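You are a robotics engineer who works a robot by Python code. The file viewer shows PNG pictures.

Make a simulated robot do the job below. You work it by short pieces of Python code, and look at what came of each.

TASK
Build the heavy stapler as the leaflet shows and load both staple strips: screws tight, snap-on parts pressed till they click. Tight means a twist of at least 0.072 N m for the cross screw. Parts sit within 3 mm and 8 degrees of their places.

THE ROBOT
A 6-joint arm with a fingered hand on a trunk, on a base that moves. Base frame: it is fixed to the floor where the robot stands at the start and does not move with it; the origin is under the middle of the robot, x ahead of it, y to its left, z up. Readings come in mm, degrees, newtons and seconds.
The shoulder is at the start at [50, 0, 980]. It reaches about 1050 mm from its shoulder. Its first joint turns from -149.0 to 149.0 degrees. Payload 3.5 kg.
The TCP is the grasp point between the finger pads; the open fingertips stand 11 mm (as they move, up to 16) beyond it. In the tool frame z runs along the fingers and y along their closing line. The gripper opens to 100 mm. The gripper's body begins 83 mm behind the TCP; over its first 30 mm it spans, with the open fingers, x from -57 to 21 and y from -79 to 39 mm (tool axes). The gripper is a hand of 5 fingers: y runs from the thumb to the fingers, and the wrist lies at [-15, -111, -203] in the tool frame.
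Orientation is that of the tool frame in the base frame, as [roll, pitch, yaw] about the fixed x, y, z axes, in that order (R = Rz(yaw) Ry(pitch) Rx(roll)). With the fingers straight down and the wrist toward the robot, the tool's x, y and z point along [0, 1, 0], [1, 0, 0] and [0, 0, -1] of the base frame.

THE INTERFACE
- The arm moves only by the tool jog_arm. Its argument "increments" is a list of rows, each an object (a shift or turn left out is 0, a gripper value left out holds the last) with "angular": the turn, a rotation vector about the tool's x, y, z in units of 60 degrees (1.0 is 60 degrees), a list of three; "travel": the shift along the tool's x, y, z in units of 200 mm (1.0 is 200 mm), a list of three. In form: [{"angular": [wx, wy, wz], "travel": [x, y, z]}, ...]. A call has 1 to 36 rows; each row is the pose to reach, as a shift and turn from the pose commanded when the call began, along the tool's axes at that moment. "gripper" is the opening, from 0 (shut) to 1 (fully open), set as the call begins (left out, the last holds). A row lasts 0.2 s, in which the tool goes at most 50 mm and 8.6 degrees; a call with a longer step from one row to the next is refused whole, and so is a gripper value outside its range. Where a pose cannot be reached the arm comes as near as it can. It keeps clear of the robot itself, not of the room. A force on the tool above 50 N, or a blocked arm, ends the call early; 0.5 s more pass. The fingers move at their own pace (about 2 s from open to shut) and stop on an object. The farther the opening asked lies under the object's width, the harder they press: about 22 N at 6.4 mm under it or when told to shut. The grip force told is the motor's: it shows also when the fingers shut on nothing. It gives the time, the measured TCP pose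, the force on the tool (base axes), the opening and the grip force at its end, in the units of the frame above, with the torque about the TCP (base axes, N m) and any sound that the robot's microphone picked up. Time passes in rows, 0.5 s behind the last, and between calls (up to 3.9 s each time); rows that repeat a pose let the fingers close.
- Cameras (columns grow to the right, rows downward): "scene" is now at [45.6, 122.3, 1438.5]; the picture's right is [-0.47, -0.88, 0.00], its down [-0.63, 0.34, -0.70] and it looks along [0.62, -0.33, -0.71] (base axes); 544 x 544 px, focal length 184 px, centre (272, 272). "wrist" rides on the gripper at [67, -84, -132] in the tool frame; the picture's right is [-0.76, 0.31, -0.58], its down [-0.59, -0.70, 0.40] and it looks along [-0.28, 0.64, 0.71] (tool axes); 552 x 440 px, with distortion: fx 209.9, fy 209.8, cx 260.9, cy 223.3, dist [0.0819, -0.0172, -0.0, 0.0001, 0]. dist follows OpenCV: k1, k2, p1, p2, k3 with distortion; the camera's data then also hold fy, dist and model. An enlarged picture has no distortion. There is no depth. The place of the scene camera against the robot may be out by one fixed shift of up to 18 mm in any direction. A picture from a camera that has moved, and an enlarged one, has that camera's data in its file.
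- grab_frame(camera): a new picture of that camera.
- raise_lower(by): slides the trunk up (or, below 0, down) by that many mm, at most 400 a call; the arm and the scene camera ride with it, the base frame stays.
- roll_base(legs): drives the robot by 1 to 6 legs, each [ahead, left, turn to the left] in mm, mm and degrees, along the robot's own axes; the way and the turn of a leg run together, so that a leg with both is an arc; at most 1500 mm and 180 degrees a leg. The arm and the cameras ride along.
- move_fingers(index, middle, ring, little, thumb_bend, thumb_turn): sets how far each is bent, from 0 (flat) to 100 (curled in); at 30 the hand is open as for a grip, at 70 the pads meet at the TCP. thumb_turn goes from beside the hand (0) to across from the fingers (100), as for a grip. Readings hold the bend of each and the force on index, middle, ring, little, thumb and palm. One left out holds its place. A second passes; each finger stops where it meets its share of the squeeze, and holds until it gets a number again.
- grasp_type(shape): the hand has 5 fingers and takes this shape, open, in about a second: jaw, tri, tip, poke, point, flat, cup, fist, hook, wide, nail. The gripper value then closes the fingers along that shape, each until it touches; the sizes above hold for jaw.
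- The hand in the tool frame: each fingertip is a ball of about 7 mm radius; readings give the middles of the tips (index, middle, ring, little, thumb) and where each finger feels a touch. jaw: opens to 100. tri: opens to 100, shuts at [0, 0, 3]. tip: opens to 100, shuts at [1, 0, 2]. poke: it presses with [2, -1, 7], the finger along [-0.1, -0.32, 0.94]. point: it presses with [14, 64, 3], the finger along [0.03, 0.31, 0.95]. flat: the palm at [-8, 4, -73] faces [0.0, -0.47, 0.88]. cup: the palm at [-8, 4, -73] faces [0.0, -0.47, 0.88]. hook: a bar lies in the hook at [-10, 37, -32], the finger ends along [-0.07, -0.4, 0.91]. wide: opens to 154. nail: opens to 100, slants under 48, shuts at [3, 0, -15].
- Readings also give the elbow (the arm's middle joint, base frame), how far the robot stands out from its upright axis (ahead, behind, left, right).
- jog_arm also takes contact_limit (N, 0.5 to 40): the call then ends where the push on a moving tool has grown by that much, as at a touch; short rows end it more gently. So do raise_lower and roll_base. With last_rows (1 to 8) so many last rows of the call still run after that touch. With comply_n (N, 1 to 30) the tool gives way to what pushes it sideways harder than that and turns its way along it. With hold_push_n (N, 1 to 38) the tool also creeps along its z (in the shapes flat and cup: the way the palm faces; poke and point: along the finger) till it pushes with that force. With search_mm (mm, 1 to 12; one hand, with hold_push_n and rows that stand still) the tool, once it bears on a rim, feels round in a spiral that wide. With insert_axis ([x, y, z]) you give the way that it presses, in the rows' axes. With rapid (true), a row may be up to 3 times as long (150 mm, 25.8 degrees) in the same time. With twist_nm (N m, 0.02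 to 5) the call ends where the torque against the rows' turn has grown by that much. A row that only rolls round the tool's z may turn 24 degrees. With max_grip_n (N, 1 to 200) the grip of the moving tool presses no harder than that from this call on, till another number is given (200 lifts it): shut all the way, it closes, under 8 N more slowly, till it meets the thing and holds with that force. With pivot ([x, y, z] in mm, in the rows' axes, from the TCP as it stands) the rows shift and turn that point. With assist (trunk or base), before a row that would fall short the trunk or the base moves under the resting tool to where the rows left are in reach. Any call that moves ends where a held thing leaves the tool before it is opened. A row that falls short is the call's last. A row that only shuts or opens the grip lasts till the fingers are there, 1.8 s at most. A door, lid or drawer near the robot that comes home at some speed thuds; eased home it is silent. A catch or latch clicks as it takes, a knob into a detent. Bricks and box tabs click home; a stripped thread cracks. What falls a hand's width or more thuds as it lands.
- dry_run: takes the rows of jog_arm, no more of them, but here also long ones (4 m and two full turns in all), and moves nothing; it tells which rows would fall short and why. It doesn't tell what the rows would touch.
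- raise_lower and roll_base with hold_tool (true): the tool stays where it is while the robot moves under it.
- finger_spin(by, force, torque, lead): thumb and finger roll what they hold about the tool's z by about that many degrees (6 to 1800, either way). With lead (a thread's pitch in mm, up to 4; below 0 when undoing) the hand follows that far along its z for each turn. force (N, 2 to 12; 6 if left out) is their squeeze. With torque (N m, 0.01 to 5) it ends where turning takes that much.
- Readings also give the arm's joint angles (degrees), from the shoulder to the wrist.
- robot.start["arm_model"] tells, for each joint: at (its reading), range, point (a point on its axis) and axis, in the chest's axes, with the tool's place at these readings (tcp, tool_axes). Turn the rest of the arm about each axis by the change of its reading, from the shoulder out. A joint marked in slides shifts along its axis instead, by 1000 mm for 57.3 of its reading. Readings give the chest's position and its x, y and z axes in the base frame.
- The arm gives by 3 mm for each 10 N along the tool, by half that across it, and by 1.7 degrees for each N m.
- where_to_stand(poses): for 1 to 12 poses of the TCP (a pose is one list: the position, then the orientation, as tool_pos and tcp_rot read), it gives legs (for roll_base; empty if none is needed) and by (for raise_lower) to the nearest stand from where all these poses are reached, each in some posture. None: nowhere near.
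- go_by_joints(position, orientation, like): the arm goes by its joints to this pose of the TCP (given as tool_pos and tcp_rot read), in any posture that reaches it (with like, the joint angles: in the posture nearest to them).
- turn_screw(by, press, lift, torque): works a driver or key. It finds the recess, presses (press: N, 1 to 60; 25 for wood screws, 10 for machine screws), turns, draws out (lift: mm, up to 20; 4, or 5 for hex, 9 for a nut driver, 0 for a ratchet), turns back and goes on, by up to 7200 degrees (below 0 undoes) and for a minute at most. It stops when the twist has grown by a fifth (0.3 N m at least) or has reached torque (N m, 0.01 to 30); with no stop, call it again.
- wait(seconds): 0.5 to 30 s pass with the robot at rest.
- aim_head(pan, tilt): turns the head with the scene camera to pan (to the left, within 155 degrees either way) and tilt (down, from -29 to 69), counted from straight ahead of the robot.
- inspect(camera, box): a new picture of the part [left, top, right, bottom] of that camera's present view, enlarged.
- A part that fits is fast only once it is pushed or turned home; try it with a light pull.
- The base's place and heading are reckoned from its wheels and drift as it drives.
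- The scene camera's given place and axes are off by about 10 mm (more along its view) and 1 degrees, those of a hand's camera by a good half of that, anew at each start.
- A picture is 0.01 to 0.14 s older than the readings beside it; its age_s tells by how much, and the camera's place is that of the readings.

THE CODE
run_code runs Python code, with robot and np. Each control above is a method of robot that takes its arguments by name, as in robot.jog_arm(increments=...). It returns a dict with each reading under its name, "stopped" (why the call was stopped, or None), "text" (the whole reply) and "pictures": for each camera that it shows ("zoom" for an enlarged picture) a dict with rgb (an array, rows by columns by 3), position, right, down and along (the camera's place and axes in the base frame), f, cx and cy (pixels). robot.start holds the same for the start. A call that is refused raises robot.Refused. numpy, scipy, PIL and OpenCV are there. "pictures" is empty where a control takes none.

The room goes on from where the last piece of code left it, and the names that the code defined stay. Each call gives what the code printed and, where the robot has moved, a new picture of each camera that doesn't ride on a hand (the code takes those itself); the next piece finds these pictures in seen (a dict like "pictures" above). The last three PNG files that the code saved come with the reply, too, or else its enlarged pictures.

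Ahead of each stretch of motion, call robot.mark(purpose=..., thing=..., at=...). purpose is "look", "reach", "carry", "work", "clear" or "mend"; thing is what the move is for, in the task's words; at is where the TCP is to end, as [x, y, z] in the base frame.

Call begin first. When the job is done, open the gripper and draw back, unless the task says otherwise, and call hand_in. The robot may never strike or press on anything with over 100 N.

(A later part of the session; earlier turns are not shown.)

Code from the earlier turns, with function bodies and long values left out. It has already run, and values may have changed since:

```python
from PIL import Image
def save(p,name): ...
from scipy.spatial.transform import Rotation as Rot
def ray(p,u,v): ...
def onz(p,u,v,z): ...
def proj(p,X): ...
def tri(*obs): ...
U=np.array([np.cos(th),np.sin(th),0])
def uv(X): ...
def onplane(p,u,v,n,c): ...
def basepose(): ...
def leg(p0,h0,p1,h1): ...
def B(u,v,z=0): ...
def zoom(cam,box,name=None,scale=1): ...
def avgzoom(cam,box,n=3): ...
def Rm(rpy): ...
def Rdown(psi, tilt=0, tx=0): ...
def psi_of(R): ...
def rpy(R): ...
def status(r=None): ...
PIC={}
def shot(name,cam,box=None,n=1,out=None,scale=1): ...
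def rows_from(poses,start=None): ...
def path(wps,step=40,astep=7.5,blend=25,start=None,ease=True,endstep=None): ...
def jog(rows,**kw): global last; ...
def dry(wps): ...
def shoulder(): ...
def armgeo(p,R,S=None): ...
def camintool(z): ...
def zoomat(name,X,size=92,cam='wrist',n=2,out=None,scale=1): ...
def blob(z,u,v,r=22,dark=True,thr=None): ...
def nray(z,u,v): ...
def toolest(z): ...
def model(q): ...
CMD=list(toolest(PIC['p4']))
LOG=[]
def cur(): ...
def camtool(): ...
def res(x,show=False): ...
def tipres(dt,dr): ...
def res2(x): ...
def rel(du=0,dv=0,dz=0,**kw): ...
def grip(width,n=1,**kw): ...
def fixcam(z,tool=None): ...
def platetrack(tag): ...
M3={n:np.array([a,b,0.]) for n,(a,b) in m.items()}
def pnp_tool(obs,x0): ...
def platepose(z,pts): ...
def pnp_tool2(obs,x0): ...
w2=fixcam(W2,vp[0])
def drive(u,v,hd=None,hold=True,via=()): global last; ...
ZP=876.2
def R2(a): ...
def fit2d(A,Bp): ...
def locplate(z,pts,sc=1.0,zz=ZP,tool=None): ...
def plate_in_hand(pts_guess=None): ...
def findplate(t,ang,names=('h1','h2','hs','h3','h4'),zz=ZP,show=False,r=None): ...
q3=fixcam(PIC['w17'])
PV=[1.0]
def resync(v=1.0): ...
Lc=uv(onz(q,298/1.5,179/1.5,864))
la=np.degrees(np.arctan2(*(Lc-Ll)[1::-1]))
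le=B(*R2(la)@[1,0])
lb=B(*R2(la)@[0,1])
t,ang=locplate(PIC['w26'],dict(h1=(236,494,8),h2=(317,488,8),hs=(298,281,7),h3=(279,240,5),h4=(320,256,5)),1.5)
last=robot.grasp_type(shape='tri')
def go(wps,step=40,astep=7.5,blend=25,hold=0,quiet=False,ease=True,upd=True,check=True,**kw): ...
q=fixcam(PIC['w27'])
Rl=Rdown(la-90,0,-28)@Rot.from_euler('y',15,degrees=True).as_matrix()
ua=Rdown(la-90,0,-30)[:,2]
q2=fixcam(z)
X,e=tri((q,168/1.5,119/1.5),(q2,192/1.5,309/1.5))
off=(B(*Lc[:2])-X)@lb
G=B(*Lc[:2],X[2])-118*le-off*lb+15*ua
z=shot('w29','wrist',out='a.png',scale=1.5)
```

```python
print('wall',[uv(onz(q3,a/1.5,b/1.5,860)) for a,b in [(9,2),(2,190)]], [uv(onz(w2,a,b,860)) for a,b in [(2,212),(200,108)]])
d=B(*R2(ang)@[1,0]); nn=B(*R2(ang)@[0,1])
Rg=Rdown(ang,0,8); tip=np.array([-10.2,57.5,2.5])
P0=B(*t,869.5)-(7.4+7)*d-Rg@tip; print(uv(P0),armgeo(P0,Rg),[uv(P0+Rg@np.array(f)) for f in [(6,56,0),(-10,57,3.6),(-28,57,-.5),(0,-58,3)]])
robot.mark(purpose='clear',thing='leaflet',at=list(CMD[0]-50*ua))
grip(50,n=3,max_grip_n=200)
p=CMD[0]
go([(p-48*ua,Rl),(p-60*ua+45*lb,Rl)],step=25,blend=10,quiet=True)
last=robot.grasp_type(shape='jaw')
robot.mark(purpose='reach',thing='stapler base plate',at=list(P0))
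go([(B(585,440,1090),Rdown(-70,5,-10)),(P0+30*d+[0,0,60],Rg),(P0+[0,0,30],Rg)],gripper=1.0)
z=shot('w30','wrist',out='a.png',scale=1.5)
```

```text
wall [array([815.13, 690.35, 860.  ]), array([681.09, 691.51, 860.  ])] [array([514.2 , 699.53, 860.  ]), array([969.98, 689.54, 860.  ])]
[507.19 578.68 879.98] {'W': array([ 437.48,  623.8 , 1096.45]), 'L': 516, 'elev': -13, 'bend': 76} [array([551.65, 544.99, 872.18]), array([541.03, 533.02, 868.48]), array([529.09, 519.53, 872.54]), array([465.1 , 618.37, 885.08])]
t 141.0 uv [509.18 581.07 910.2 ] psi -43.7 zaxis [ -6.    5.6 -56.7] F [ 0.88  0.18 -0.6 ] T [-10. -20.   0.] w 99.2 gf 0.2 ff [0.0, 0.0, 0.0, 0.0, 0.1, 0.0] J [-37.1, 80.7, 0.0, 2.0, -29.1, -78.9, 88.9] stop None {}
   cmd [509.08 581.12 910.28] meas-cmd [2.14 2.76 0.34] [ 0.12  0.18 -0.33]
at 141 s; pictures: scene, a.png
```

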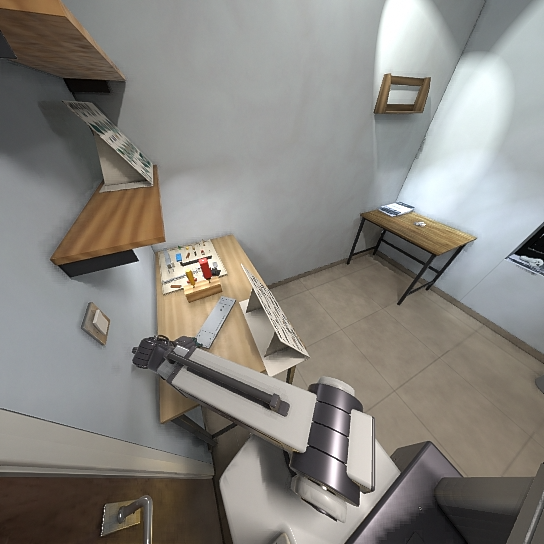

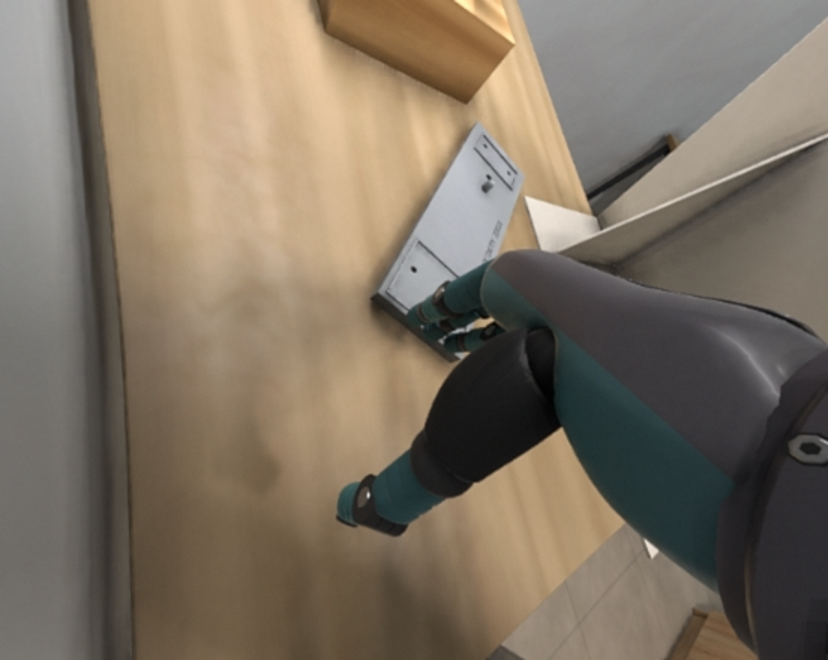

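```python
P0[2]=880.3
go([(P0,Rg)],step=15,quiet=True)
robot.mark(purpose='work',thing='stapler base plate',at=list(P0+227*d))
go([(P0+105*d,Rg)],step=5,ease=False,contact_limit=20)
print(last['fingertips'])
z=shot('w31','wrist',out='a.png',scale=1.5)
z=shot('t9','scene',[180,255,270,345],n=1,out='b.png',scale=1.5)
```

```text
t 147.0 uv [581.24 505.12 881.4 ] psi -43.6 zaxis [ -6.1   5.3 -56.7] F [-6.65  5.47  0.6 ] T [   2.   14. -170.] w 99.4 gf 0.1 ff [0.0, 7.1, 2.1, 0.0, 0.0, 0.0] J [-25.7, 77.8, 0.0, 3.4, -29.0, -70.9, 80.1] stop None {}
   cmd [583.58 506.64 880.3 ] meas-cmd [-2.81 -0.84  0.56] [-0.05  0.31 -0.25]
[[6.3, 56.6, -0.2], [-11.5, 59.1, 3.2], [-28.2, 60.3, -1.0], [-43.0, 53.9, -20.5], [-0.2, -58.1, 3.9]]
at 147 s; pictures: scene, a.png, b.png
```

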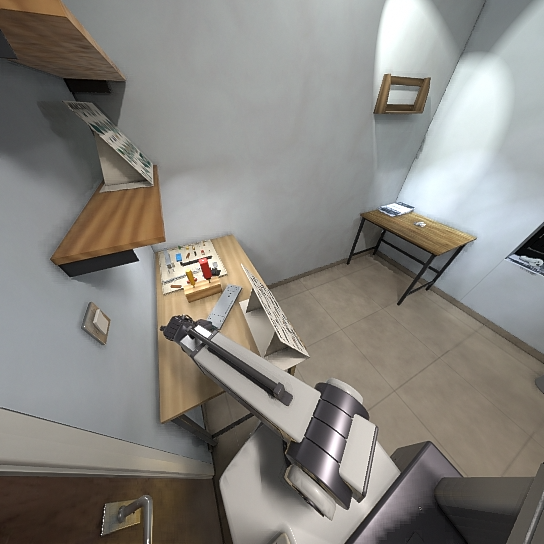

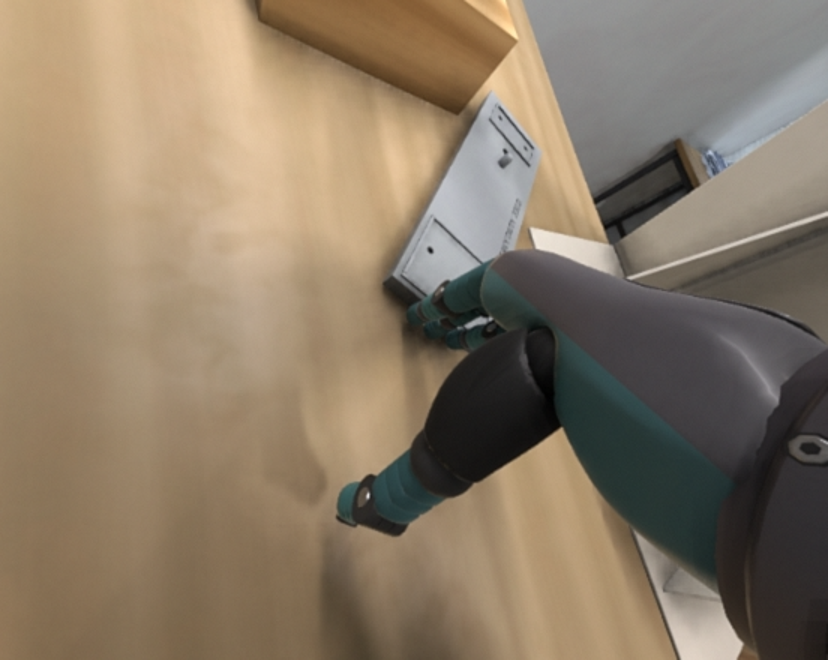

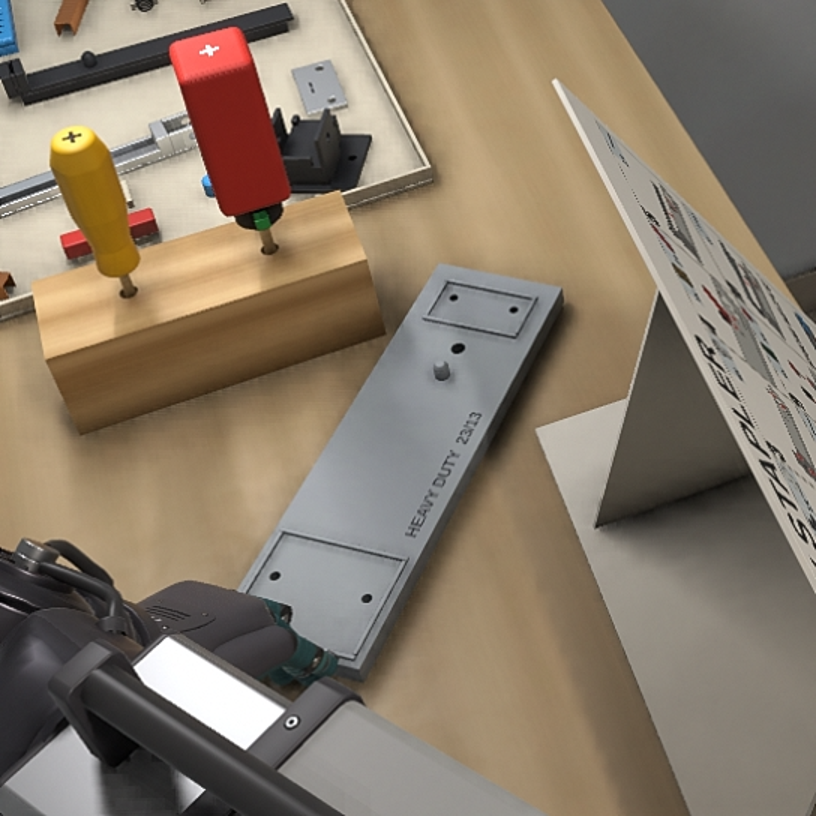

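```python
go([(P0+240*d,Rg)],step=5,ease=False,contact_limit=14)
robot.mark(purpose='clear',thing='stapler base plate',at=list(B(560,470,1190)))
p=CMD[0]
go([(p-10*d+[0,0,12],Rg),(p-30*d+[0,0,90],Rdown(-30))],step=30,blend=10)
z=shot('w32','wrist',out='a.png',scale=1.5)
z=shot('t10','scene',[180,245,270,335],n=1,out='b.png',scale=1.5)
```

```text
t 153.1 uv [680.91 413.37 882.2 ] psi -43.6 zaxis [ -5.9   5.4 -56.7] F [-8.6   6.99  2.  ] T [ -66.  -13. -160.] w 99.4 gf 0.0 ff [0.1, 11.2, 0.1, 0.1, 0.1, 0.0] J [-13.0, 79.0, 0.0, 6.5, -27.2, -66.1, 67.8] stop None {}
   cmd [681.79 414.01 880.3 ] meas-cmd [-0.9   0.05  1.93] [-0.08  0.13 -0.23]
t 154.7 uv [659.83 432.83 967.9 ] psi -30.2 zaxis [  0.3  -0.4 -57.3] F [ 0.48 -0.13  0.1 ] T [  9. -44. -10.] w 99.2 gf 0.2 ff [0.0, 0.0, 0.1, 0.0, 0.0, 0.1] J [-16.5, 85.7, 0.0, 3.2, -31.2, -63.3, 58.4] stop None {}
   cmd [659.83 433.93 969.54] meas-cmd [-0.39 -1.96 -2.23] [-0.25 -0.28 -0.29]
at 155 s; pictures: scene, a.png, b.png
```

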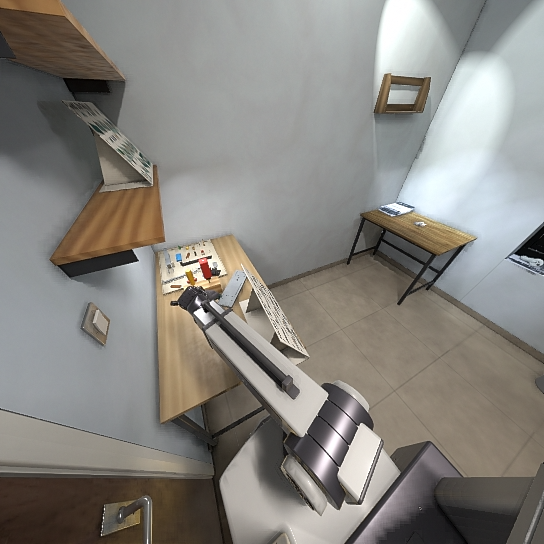

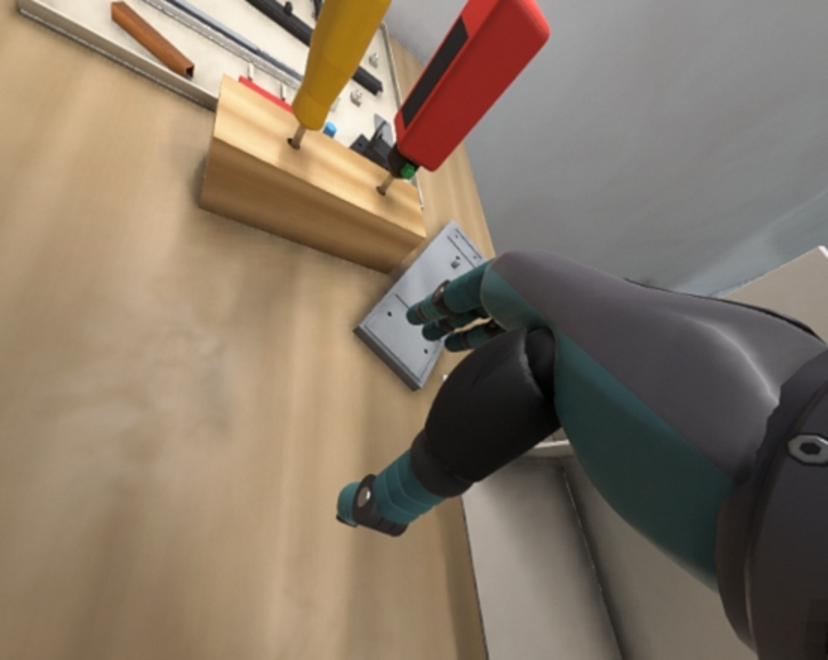

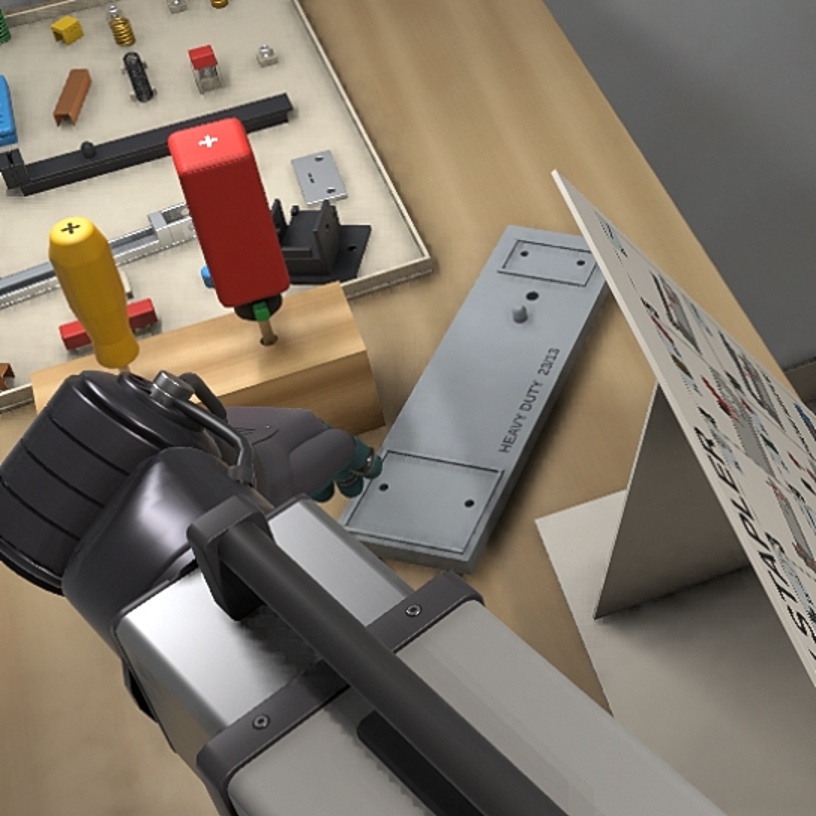

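```python
z=shot('d1','wrist',[215,10,385,146],n=2,out='a.png',scale=1.5)
z=shot('d2','wrist',[225,70,317,143],n=2,out='b.png',scale=1.5)
robot.mark(purpose='reach',thing='stapler base plate',at=list(B(895,198,872)))
go([(B(640,390,1080),Rdown(-10)),(B(635,370,1180),Rdown(10))])
drive(705,-430,45,hold=False,via=[(-90,180,3),(-90,-100,10),(250,-400,35)])
```

```text
t 157.4 uv [ 636.05  371.03 1179.4 ] psi 10.1 zaxis [  0.1  -0.2 -57.3] F [-0.5  -0.01 -0.7 ] T [ 40. -19.  10.] w 99.2 gf 0.0 ff [0.0, 0.1, 0.1, 0.1, 0.0, 0.1] J [-1.6, 109.7, 0.0, 1.6, 3.4, -72.7, -5.4] stop None {}
   cmd [ 635.25  370.14 1179.91] meas-cmd [ 0.83  0.46 -0.31] [-0.12 -0.16  0.03]
t 165.3 uv [1108.63   55.41 1180.2 ] psi 51.9 zaxis [ -0.1  -0.1 -57.3] F [-0.25  0.32 -0.2 ] T [-3. 36. 10.] w 99.2 gf 0.1 ff [0.0, 0.0, 0.0, 0.0, 0.1, 0.0] J [-1.6, 109.8, 0.0, 1.7, 3.4, -73.0, -5.4] stop None {}
   base [ 685.39 -419.  ] 45.0
at 165 s; pictures: scene, a.png, b.png
```

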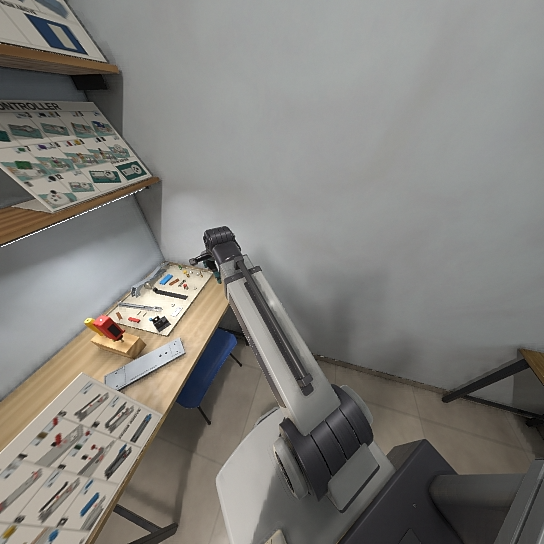

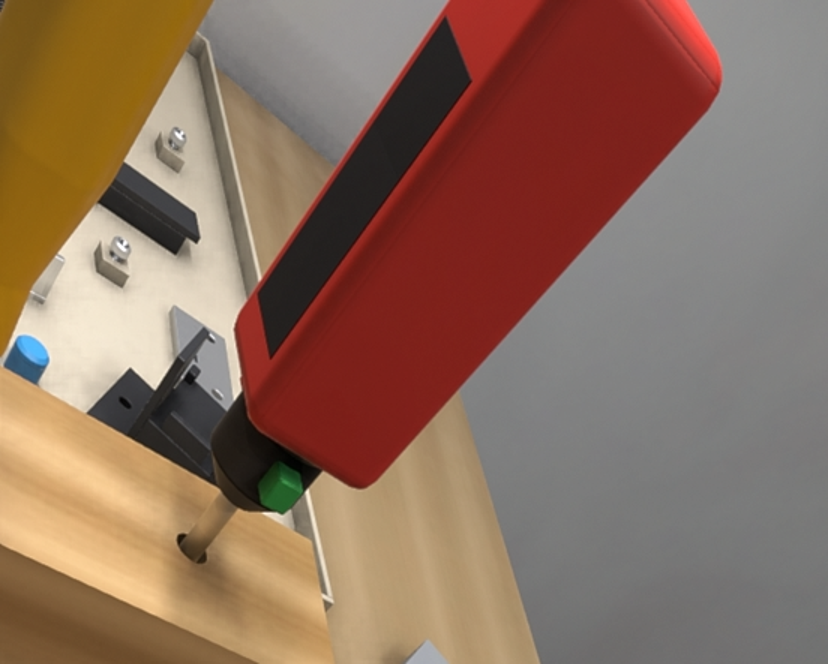

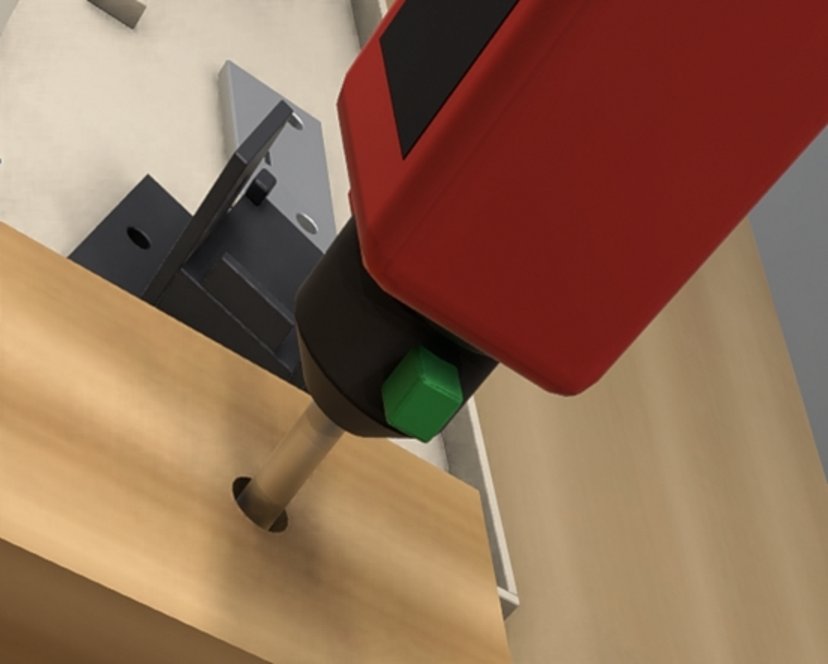

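```python
z=shot('t11','scene',[125,255,215,345],n=3,out='a.png',scale=2)
z=shot('t12','scene',[78,295,188,405],n=2,out='b.png',scale=1.7)
z=shot('L1','scene',[0,370,165,535],n=2,out='c.png',scale=1.7)
```

```text
at 165 s; pictures: a.png, b.png, c.png
```

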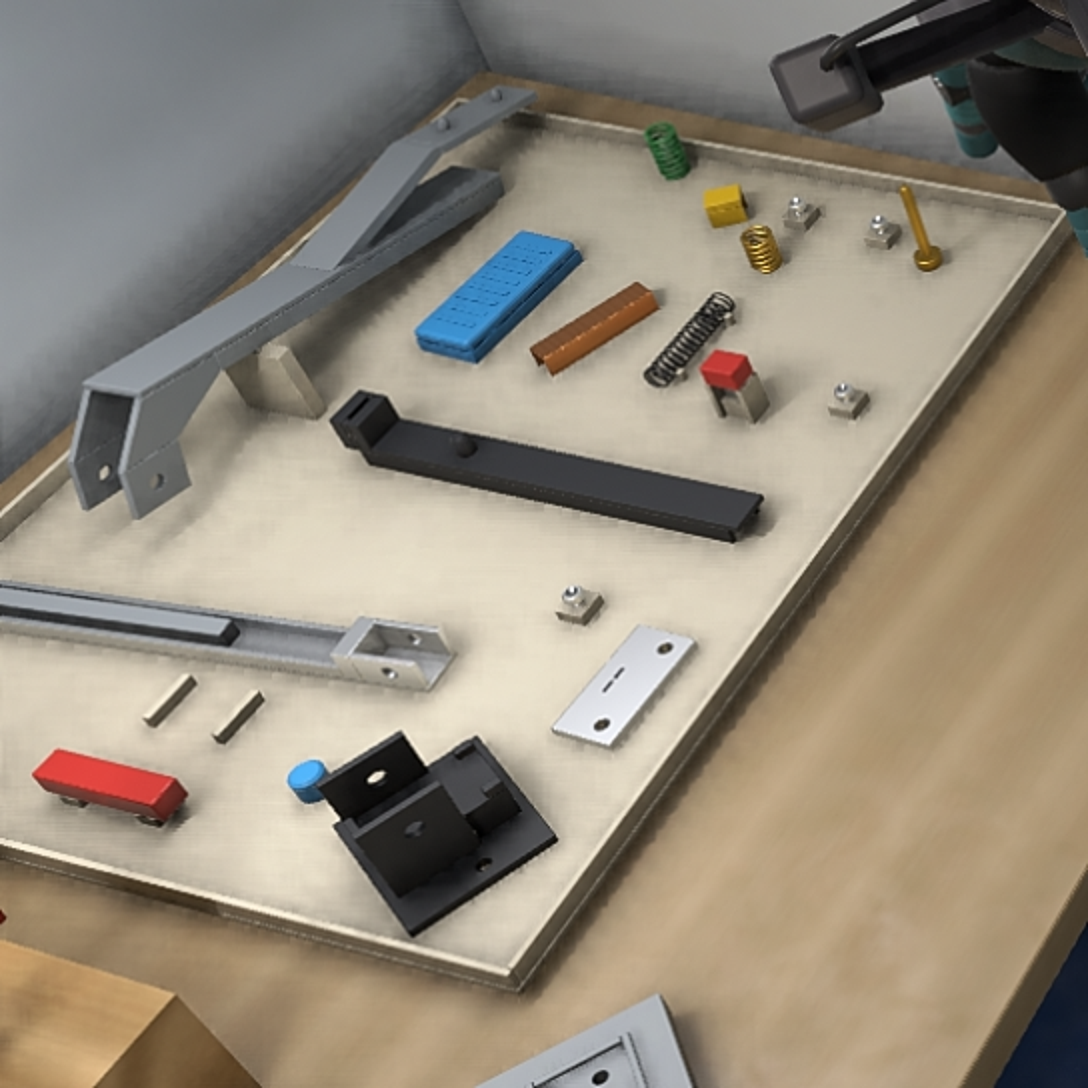

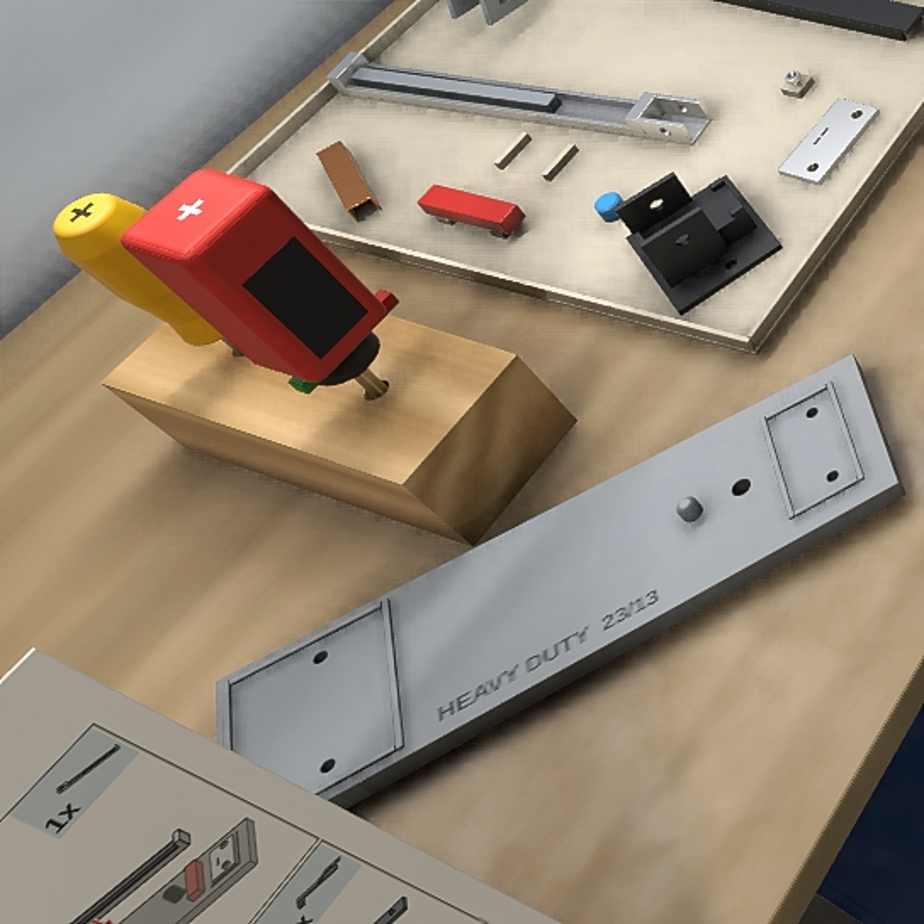

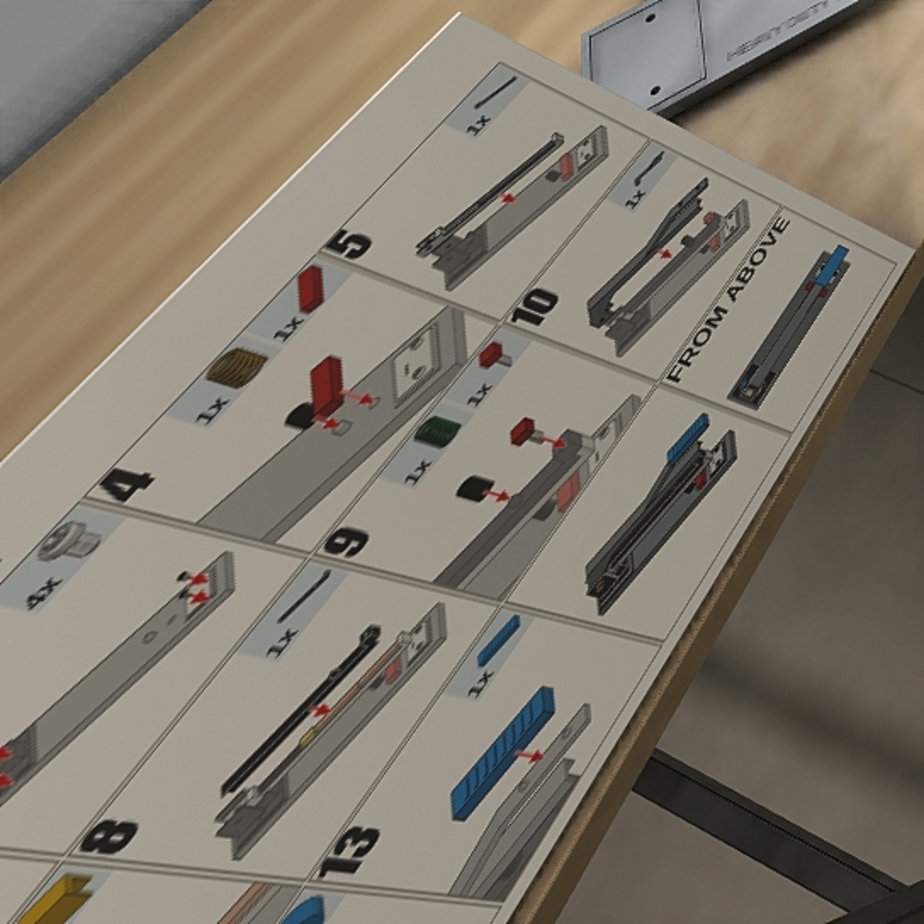

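```python
z=PIC['t12']; A=[];Bp=[]
for n,(a,b) in dict(h1=(320,657),h2=(328,766),hs=(741,487),h3=(812,412),h4=(833,476)).items():
    x,y,_=blob(z,a/1.7,b/1.7,r=10,thr=0.7); A.append(M3[n][:2]); Bp.append(uv(onz(z,x,y,ZP))[:2])
t,ang,e=fit2d(A,Bp); print(t,ang,e,t+R2(ang)@[288,0])
print('blk',uv(onz(z,474/1.7,545/1.7,860)),uv(onz(z,577/1.7,420/1.7,860)),'tray',uv(onz(z,757/1.7,352/1.7,860)),uv(onz(PIC['t11'],1066/2,222/2,860)),'edge',uv(onz(z,922/1.7,655/1.7,860)),uv(onz(z,790/1.7,920/1.7,860)),'far',uv(onz(PIC['t11'],485/2,70/2,860)),uv(onz(PIC['t11'],1045/2,182/2,860)))
c=t+R2(ang)@[250,0]; Rg=Rdown(ang+90); print(c,armgeo(B(*c,930),Rg),armgeo(B(*c,872),Rg))
robot.mark(purpose='reach',thing='stapler base plate',at=list(B(*c,872)))
go([(B(c[0]+40,c[1]-30,1000),Rg),(B(*c,930),Rg)])
z=shot('w33','wrist',out='a.png',scale=1.5)
```

```text
[703.84 375.3 ] -40.40255705660415 [1.56 1.29 0.66 1.01 1.15] [923.15 188.63]
blk [817.62 355.61 860.  ] [887.13 354.03 860.  ] tray [946.5  285.26 860.  ] [1408.14  294.42  860.  ] edge [829.65 102.03 860.  ] [720.01  95.03 860.  ] far [1441.9   688.72  860.  ] [1435.08  321.6   860.  ]
[894.22 213.26] {'W': array([ 833.69,  119.01, 1133.  ]), 'L': 525, 'elev': -8, 'bend': 50} {'W': array([ 833.69,  119.01, 1075.  ]), 'L': 536, 'elev': -15, 'bend': 44}
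t 168.5 uv [893.99 215.1  930.7 ] psi 49.6 zaxis [  0.2  -0.2 -57.3] F [ 0.68 -0.23 -0.6 ] T [-30. -11.  10.] w 99.2 gf 0.0 ff [0.1, 0.1, 0.1, 0.0, 0.0, 0.1] J [-32.8, 81.5, 0.0, 2.6, -21.6, -50.0, 37.2] stop None {}
   cmd [894.44 214.19 930.13] meas-cmd [0.36 1.5  0.21] [-0.17 -0.1   0.02]
at 169 s; pictures: scene, a.png
```

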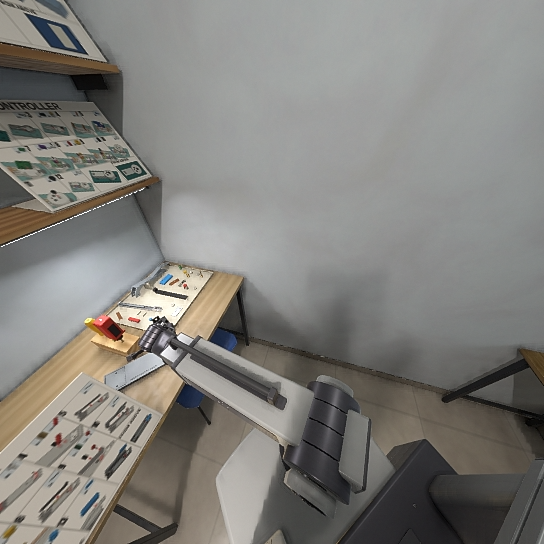

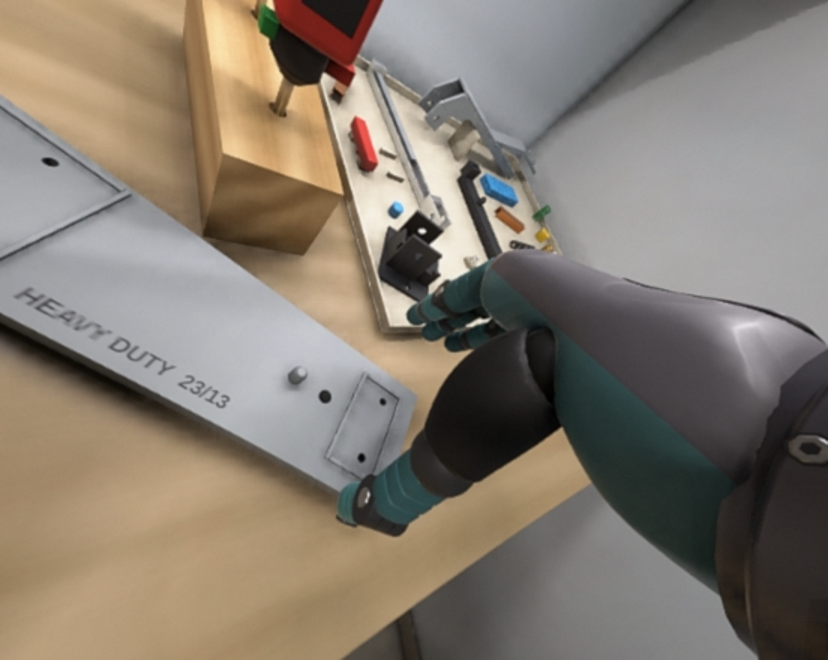

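```python
t,ang=locplate(PIC['w33'],dict(h1=(49,161,10),hs=(325,397,9),h3=(382,402,6),h4=(361,457,6)),1.5,tool=tuple(CMD))
q=fixcam(PIC['w33'],tuple(CMD))
for n,(a,b,zz) in dict(blk0=(205,235,860),blk1=(304,254,860),tray=(383,334,860),e0=(340,659,860),e1=(587,487,860),hole=(279,110,931)).items(): print(n,uv(onz(q,a/1.5,b/1.5,zz)))
Image.new('RGB',(8,8)).save('a.png')
```

```text
plate origin [710.1  371.19] ang -40.54 centre [819.69 277.47] [0.34 0.2  0.14 0.3 ]
blk0 [824.67 351.29 860.  ]
blk1 [893.56 349.57 860.  ]
tray [953.03 277.25 860.  ]
e0 [868.95  96.64 860.  ]
e1 [1183.46   87.9   860.  ]
hole [859.54 399.98 931.  ]
at 169 s; pictures: a.png
```

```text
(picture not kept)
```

```python
from scipy.interpolate import CubicSpline
HX=192; c=t+R2(ang)@[HX,0]
kn=np.array([c,c+45*(R2(ang)@[1,0]),[950,172],[1020,153],[1100,157],[1190,176],[1267,190]]); sk=np.r_[0,np.cumsum(np.linalg.norm(np.diff(kn,axis=0),axis=1))]
cs=CubicSpline(sk,kn); S=np.linspace(0,sk[-1],400); Hh=cs(S); r=t.copy(); tr=[]
for h in Hh:
    dd=(h-r)/np.linalg.norm(h-r); r=h-HX*dd; tr.append(np.degrees(np.arctan2(dd[1],dd[0])))
tr=np.array(tr); print(tr[-1],r); tr+=(-1.5-tr[-1])*np.clip((S/S[-1]-0.6)/0.4,0,1)
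def clr(h,a,P):
    l=R2(-a)@(np.array(P)-h)+[HX,0]; return np.hypot(max(0,-l[0],l[0]-288),max(0,abs(l[1])-44))
for P in [(825,351),(894,350),(953,277),(1050,276),(700,285)]: print(P,min(clr(h,a,P) for h,a in zip(Hh,tr)))
print('rear min v',min((h-HX*(R2(a)@[1,0]))[1] for h,a in zip(Hh,tr)))
Rg=Rdown(ang+90)
go([(B(*c,895),Rg),(B(*c,878),Rg)],step=20,blend=8,quiet=True)
go([(B(*c,869.3),Rg)],step=3,ease=False,contact_limit=5)
grip(0,n=6); status()
robot.mark(purpose='carry',thing='stapler base plate',at=list(B(1267,190,872)))
rel(dz=9,step=1.5,ease=False); z0=CMD[0][2]
idx=np.arange(20,400,20).tolist()+[399]
TOW=[(B(*Hh[i],z0),Rdown(tr[i]+90)) for i in idx]
go(TOW[:9],step=12,astep=2.5,blend=8)
z=shot('w34','wrist',out='a.png',scale=1.5)
```

```text
-2.1574377055854366 [1075.14  197.23]
(825, 351) 15.110004821366317
(894, 350) 57.14170985281275
(953, 277) 18.109073032885355
(1050, 276) 35.04751212117311
(700, 285) 28.069588844626935
rear min v 195.0259740751116
t 171.3 uv [856.63 247.87 869.7 ] psi 49.2 zaxis [  0.    0.4 -57.3] F [ 0.82 -0.25  2.8 ] T [-61.  79.  20.] w 99.5 gf 0.1 ff [0.0, 0.3, 0.1, 0.0, 2.0, 0.0] J [-37.5, 75.8, 0.0, 4.6, -26.8, -46.5, 46.7] stop None {}
   cmd [856.02 246.41 869.3 ] meas-cmd [0.78 0.67 0.09] [ 0.37 -0.03 -0.26]
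t 173.0 uv [855.67 245.35 870.4 ] psi 49.4 zaxis [ -0.5  -0.1 -57.3] F [-1.49 -2.81  6.7 ] T [-370.  346.  130.] w 74.5 gf 22.0 ff [9.7, 7.5, 3.1, 0.0, 28.2, 0.0] J [-37.4, 76.0, 0.0, 4.7, -25.8, -47.0, 45.8] stop None {}
t 174.9 uv [857.38 244.78 874.5 ] psi 49.8 zaxis [ -0.3  -0.2 -57.3] F [ -0.91   0.68 -11.2 ] T [-111.  192.  140.] w 73.0 gf 21.8 ff [8.8, 7.9, 3.4, 0.1, 21.6, 0.0] J [-37.2, 76.4, 0.0, 4.5, -25.5, -47.0, 45.0] stop None {}
   cmd [856.02 246.41 878.3 ] meas-cmd [ 0.88 -1.28 -3.78] [-0.22  0.38  0.28]
t 179.9 uv [1026.57  149.94  877.8 ] psi 59.2 zaxis [ -0.    0.1 -57.3] F [  1.19   0.42 -10.6 ] T [ -88.   97. -110.] w 71.9 gf 21.4 ff [9.4, 8.8, 3.6, 0.0, 22.0, 0.0] J [-14.3, 75.6, 0.0, 2.4, 0.4, -38.4, -0.4] stop None {}
   cmd [1027.34  152.47  878.3 ] meas-cmd [-0.13 -2.17 -1.15] [ 0.1   0.04 -0.15]
at 180 s; pictures: scene, a.png
```

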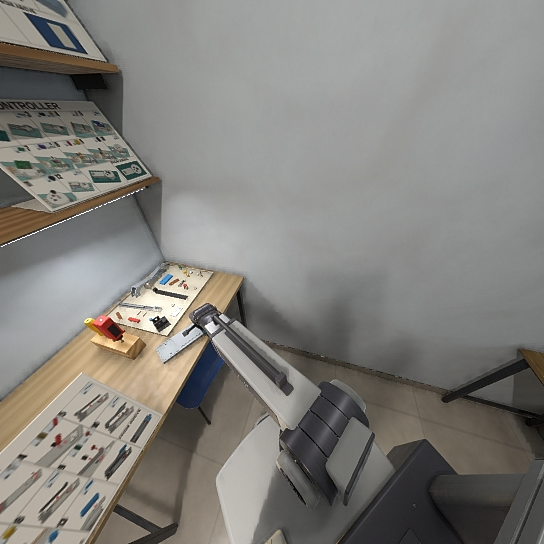

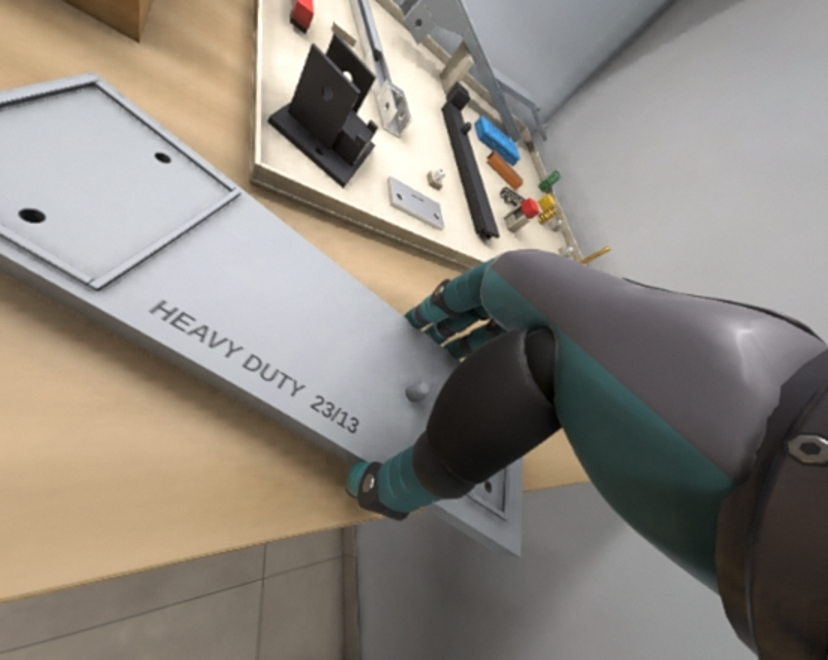

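```python
go(TOW[9:],step=12,astep=2.5,blend=8)
rel(dz=-9,step=3,ease=False,contact_limit=10)
robot.mark(purpose='clear',thing='stapler base plate',at=list(B(1200,200,960)))
grip(100,n=3); resync(4)
p=CMD[0]
go([(p+[0,0,25],CMD[1]),(B(1215,195,960),Rdown(88))],step=30,blend=10)
z=shot('w35','wrist',out='a.png',scale=1.5)
```

```text
t 184.6 uv [1266.58  188.53  876.5 ] psi 88.3 zaxis [ -0.3   0.1 -57.3] F [ -2.21  -0.58 -10.6 ] T [82. 89. 40.] w 79.9 gf 22.2 ff [9.5, 8.5, 3.6, 0.0, 21.7, 0.0] J [5.0, 79.7, 0.0, 14.6, 32.5, -57.8, -60.7] stop None {}
   cmd [1267.   190.   878.3] meas-cmd [ 0.23 -1.88 -1.5 ] [ 0.15  0.26 -0.19]
t 186.0 uv [1266.91  187.78  873.8 ] psi 88.1 zaxis [ -0.3   0.2 -57.3] F [ 0.76 -1.31 -6.6 ] T [ 25.  32. -10.] w 78.7 gf 22.1 ff [10.4, 8.8, 3.2, 0.0, 24.1, 0.0] J [5.0, 79.5, 0.0, 14.7, 32.6, -57.5, -60.9] stop stopped in row 3: the force on the tool changed by as much as was asked; the commanded pose now lies on the row's line, as far along as the tool got {}
   cmd [1267.26  188.07  873.9 ] meas-cmd [0. 0. 0.] [0. 0. 0.]
t 190.1 uv [1215.48  195.3   959.3 ] psi 88.3 zaxis [  0.    0.1 -57.3] F [-0.05 -0.42  0.  ] T [28. -4. 20.] w 98.9 gf 0.1 ff [0.0, 0.1, 0.0, 0.0, 0.0, 0.0] J [1.7, 86.0, 0.0, 12.1, 29.3, -61.3, -53.8] stop None {}
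   cmd [1215.39  195.69  959.32] meas-cmd [ 0.46  0.82 -0.79] [0.17 0.03 0.25]
at 190 s; pictures: scene, a.png
```

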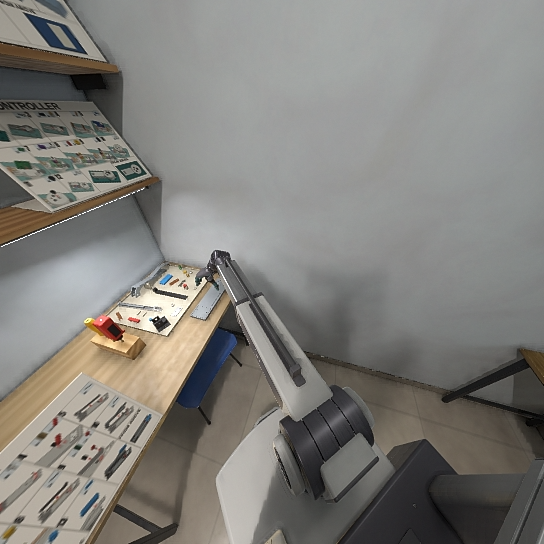

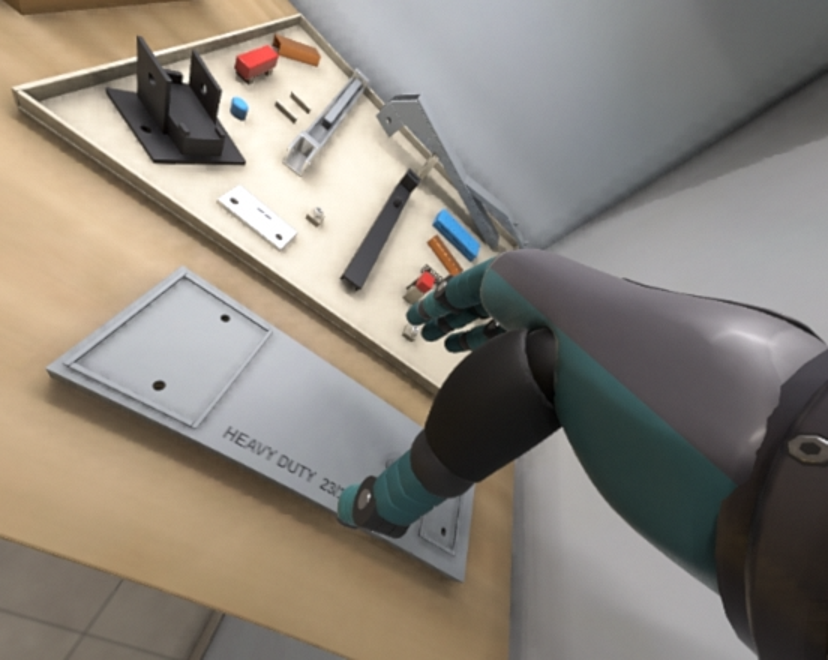

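```python
t,ang=locplate(PIC['w35'],dict(h1=(225,318,7),h2=(159,385,8),h4=(443,531,6)),1.5,tool=tuple(CMD))
q=fixcam(PIC['w35'],tuple(CMD)); t11=PIC['t11']; t12=PIC['t12']
print('far end',uv(onz(q,512/1.5,620/1.5,860)),uv(onz(q,515/1.5,480/1.5,860)),'edge',uv(onz(q,2/1.5,538/1.5,860)),uv(onz(q,390/1.5,658/1.5,860)))
ref=[(uv(onz(q,234/1.5,201/1.5,867)),uv(onz(t11,601/2,724/2,867))),(uv(onz(q,279/1.5,237/1.5,867)),uv(onz(t11,665/2,648/2,867))),(uv(onz(q,146/1.5,128/1.5,867)),uv(onz(t11,484/2,864/2,867))),(uv(onz(q,317/1.5,212/1.5,876)),uv(onz(t11,572/2,595/2,876)))]
for a,b in ref: print(a,b,a-b)
dS=np.mean([a-b for a,b in ref],0); dS[2]=0
PARTS={n:uv(onz(t11,a/2,b/2,zz))+dS for n,(a,b,zz) in dict(bracket=(440,845,866),anvil=(624,686,867),s1=(572,595,877),s2=(843,391,877),s3=(878,222,877),s4=(796,203,877),pin=(928,260,866),blade=(727,363,900),hspring=(690,338,872),bspring=(765,262,865),gspring=(674,170,865),pusher=(724,198,876),strip1=(592,318,876),pad=(497,287,878),cover0=(750,510,876),cover1=(385,428,876),cap=(307,774,877),stop=(108,770,882),mag0=(440,670,864),h0=(112,505,864),h1=(533,97,930)).items()}
PARTS['strip2']=uv(onz(t12,345/1.7,172/1.7,876))+dS; PARTS['mag1']=uv(onz(t12,345/1.7,78/1.7,870))+dS
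for n,p in PARTS.items(): print(n,p.round(0),round(np.hypot(p[0]-765,p[1]+215)))
z=shot('b0','wrist',[60,15,180,125],n=2,out='a.png',scale=1.5)
z=shot('a0','wrist',[135,100,227,173],n=2,out='b.png',scale=1.5)
z=shot('r0','wrist',[135,10,255,120],n=2,out='c.png',scale=1.5)
```

```text
plate origin [1075.27  195.07] ang -1.63 centre [1219.42  190.98] [0.21 0.22 0.38]
far end [1436.31  138.48  860.  ] [1437.86  250.43  860.  ] edge [1109.04   90.68  860.  ] [1321.88   92.66  860.  ]
[1061.66  322.72  867.  ] [1058.84  327.8   867.  ] [ 2.82 -5.08  0.  ]
[1104.27  320.93  867.  ] [1100.95  325.73  867.  ] [ 3.33 -4.81  0.  ]
[989.7  327.82 867.  ] [987.69 330.93 867.  ] [ 2.01 -3.12 -0.  ]
[1115.02  369.57  876.  ] [1110.72  377.02  876.  ] [ 4.29 -7.45  0.  ]
bracket [994. 350. 866.] 610
anvil [1082.  325.  867.] 626
s1 [1113.  371.  877.] 682
s2 [1256.  323.  877.] 728
s3 [1370.  374.  877.] 844
s4 [1372.  424.  877.] 882
pin [1360.  341.  866.] 814
blade [1240.  369.  900.] 753
hspring [1272.  422.  872.] 815
bspring [1338.  425.  865.] 858
gspring [1390.  516.  865.] 962
pusher [1367.  465.  876.] 908
strip1 [1269.  476.  876.] 855
pad [1275.  535.  878.] 907
cover0 [1178.  324.  876.] 679
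cover1 [1178.  524.  876.] 847
cap [1004.  418.  877.] 676
stop [982. 495. 882.] 742
mag0 [1070.  412.  864.] 697
h0 [1112.  627.  864.] 911
h1 [1363.  558.  930.] 977
strip2 [982. 590. 876.] 834
mag1 [1043.  659.  870.] 917
at 190 s; pictures: a.png, b.png, c.png
```

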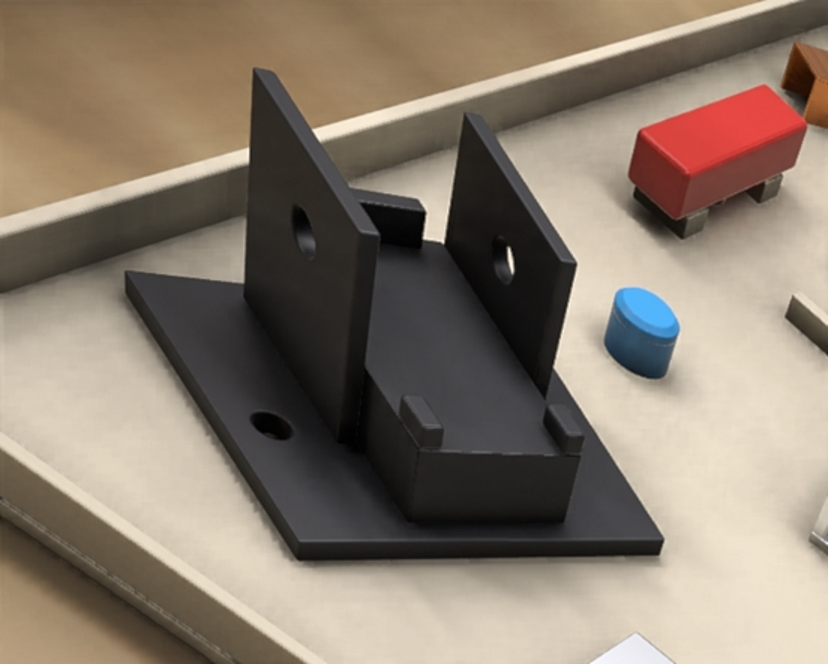

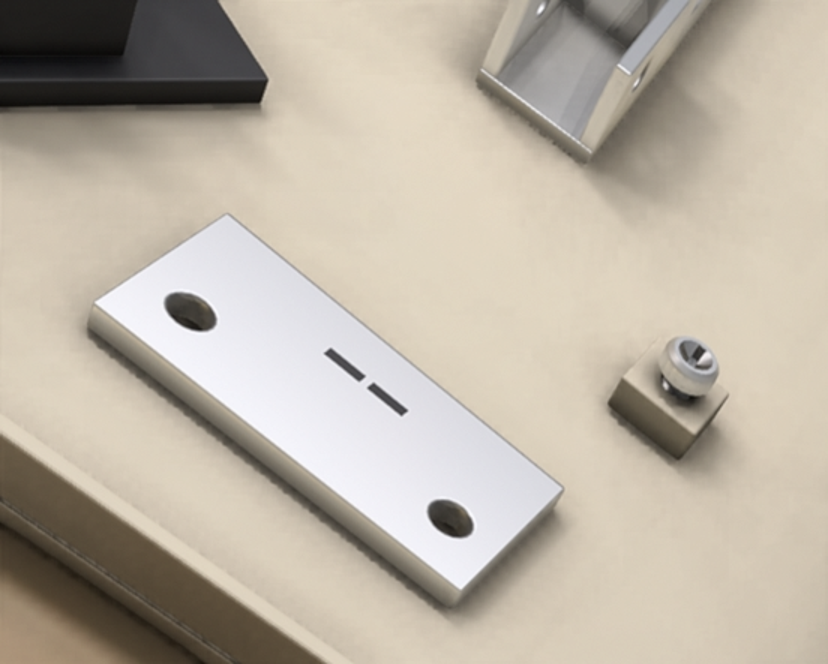

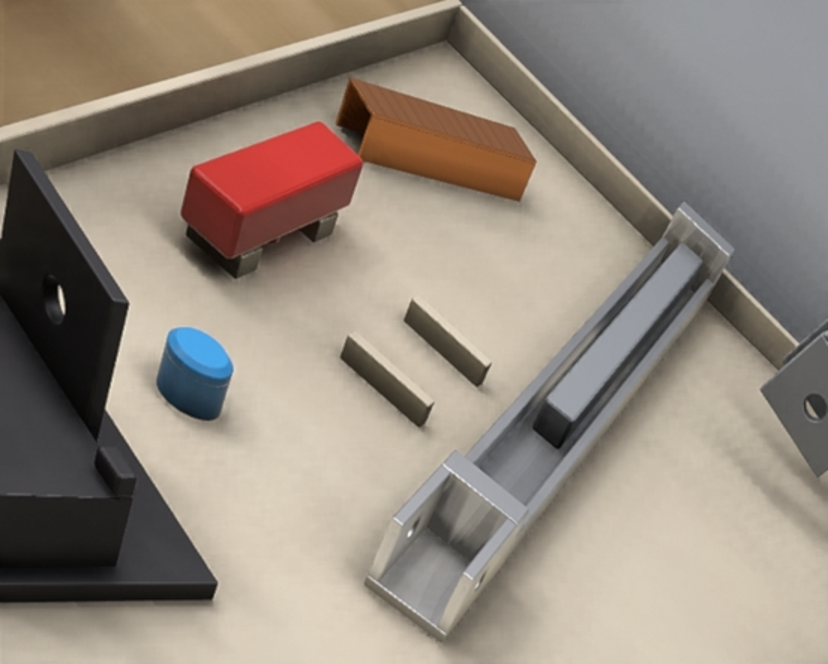

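```python
robot.mark(purpose='reach',thing='hinge bracket',at=list(B(995,350,905)))
drive(709,-266,45,hold=False)
z=shot('w36','wrist',out='a.png',scale=1.5)
```

```text
t 191.8 uv [1240.04  346.22  959.4 ] psi 88.3 zaxis [  0.    0.2 -57.3] F [-0.22 -0.04 -0.4 ] T [-19. -40.  40.] w 98.9 gf 0.0 ff [0.1, 0.0, 0.0, 0.0, 0.1, 0.0] J [1.7, 86.0, 0.0, 12.1, 29.3, -61.3, -53.8] stop None {}
   base [ 711.98 -268.9 ] 44.6
at 192 s; pictures: scene, a.png
```

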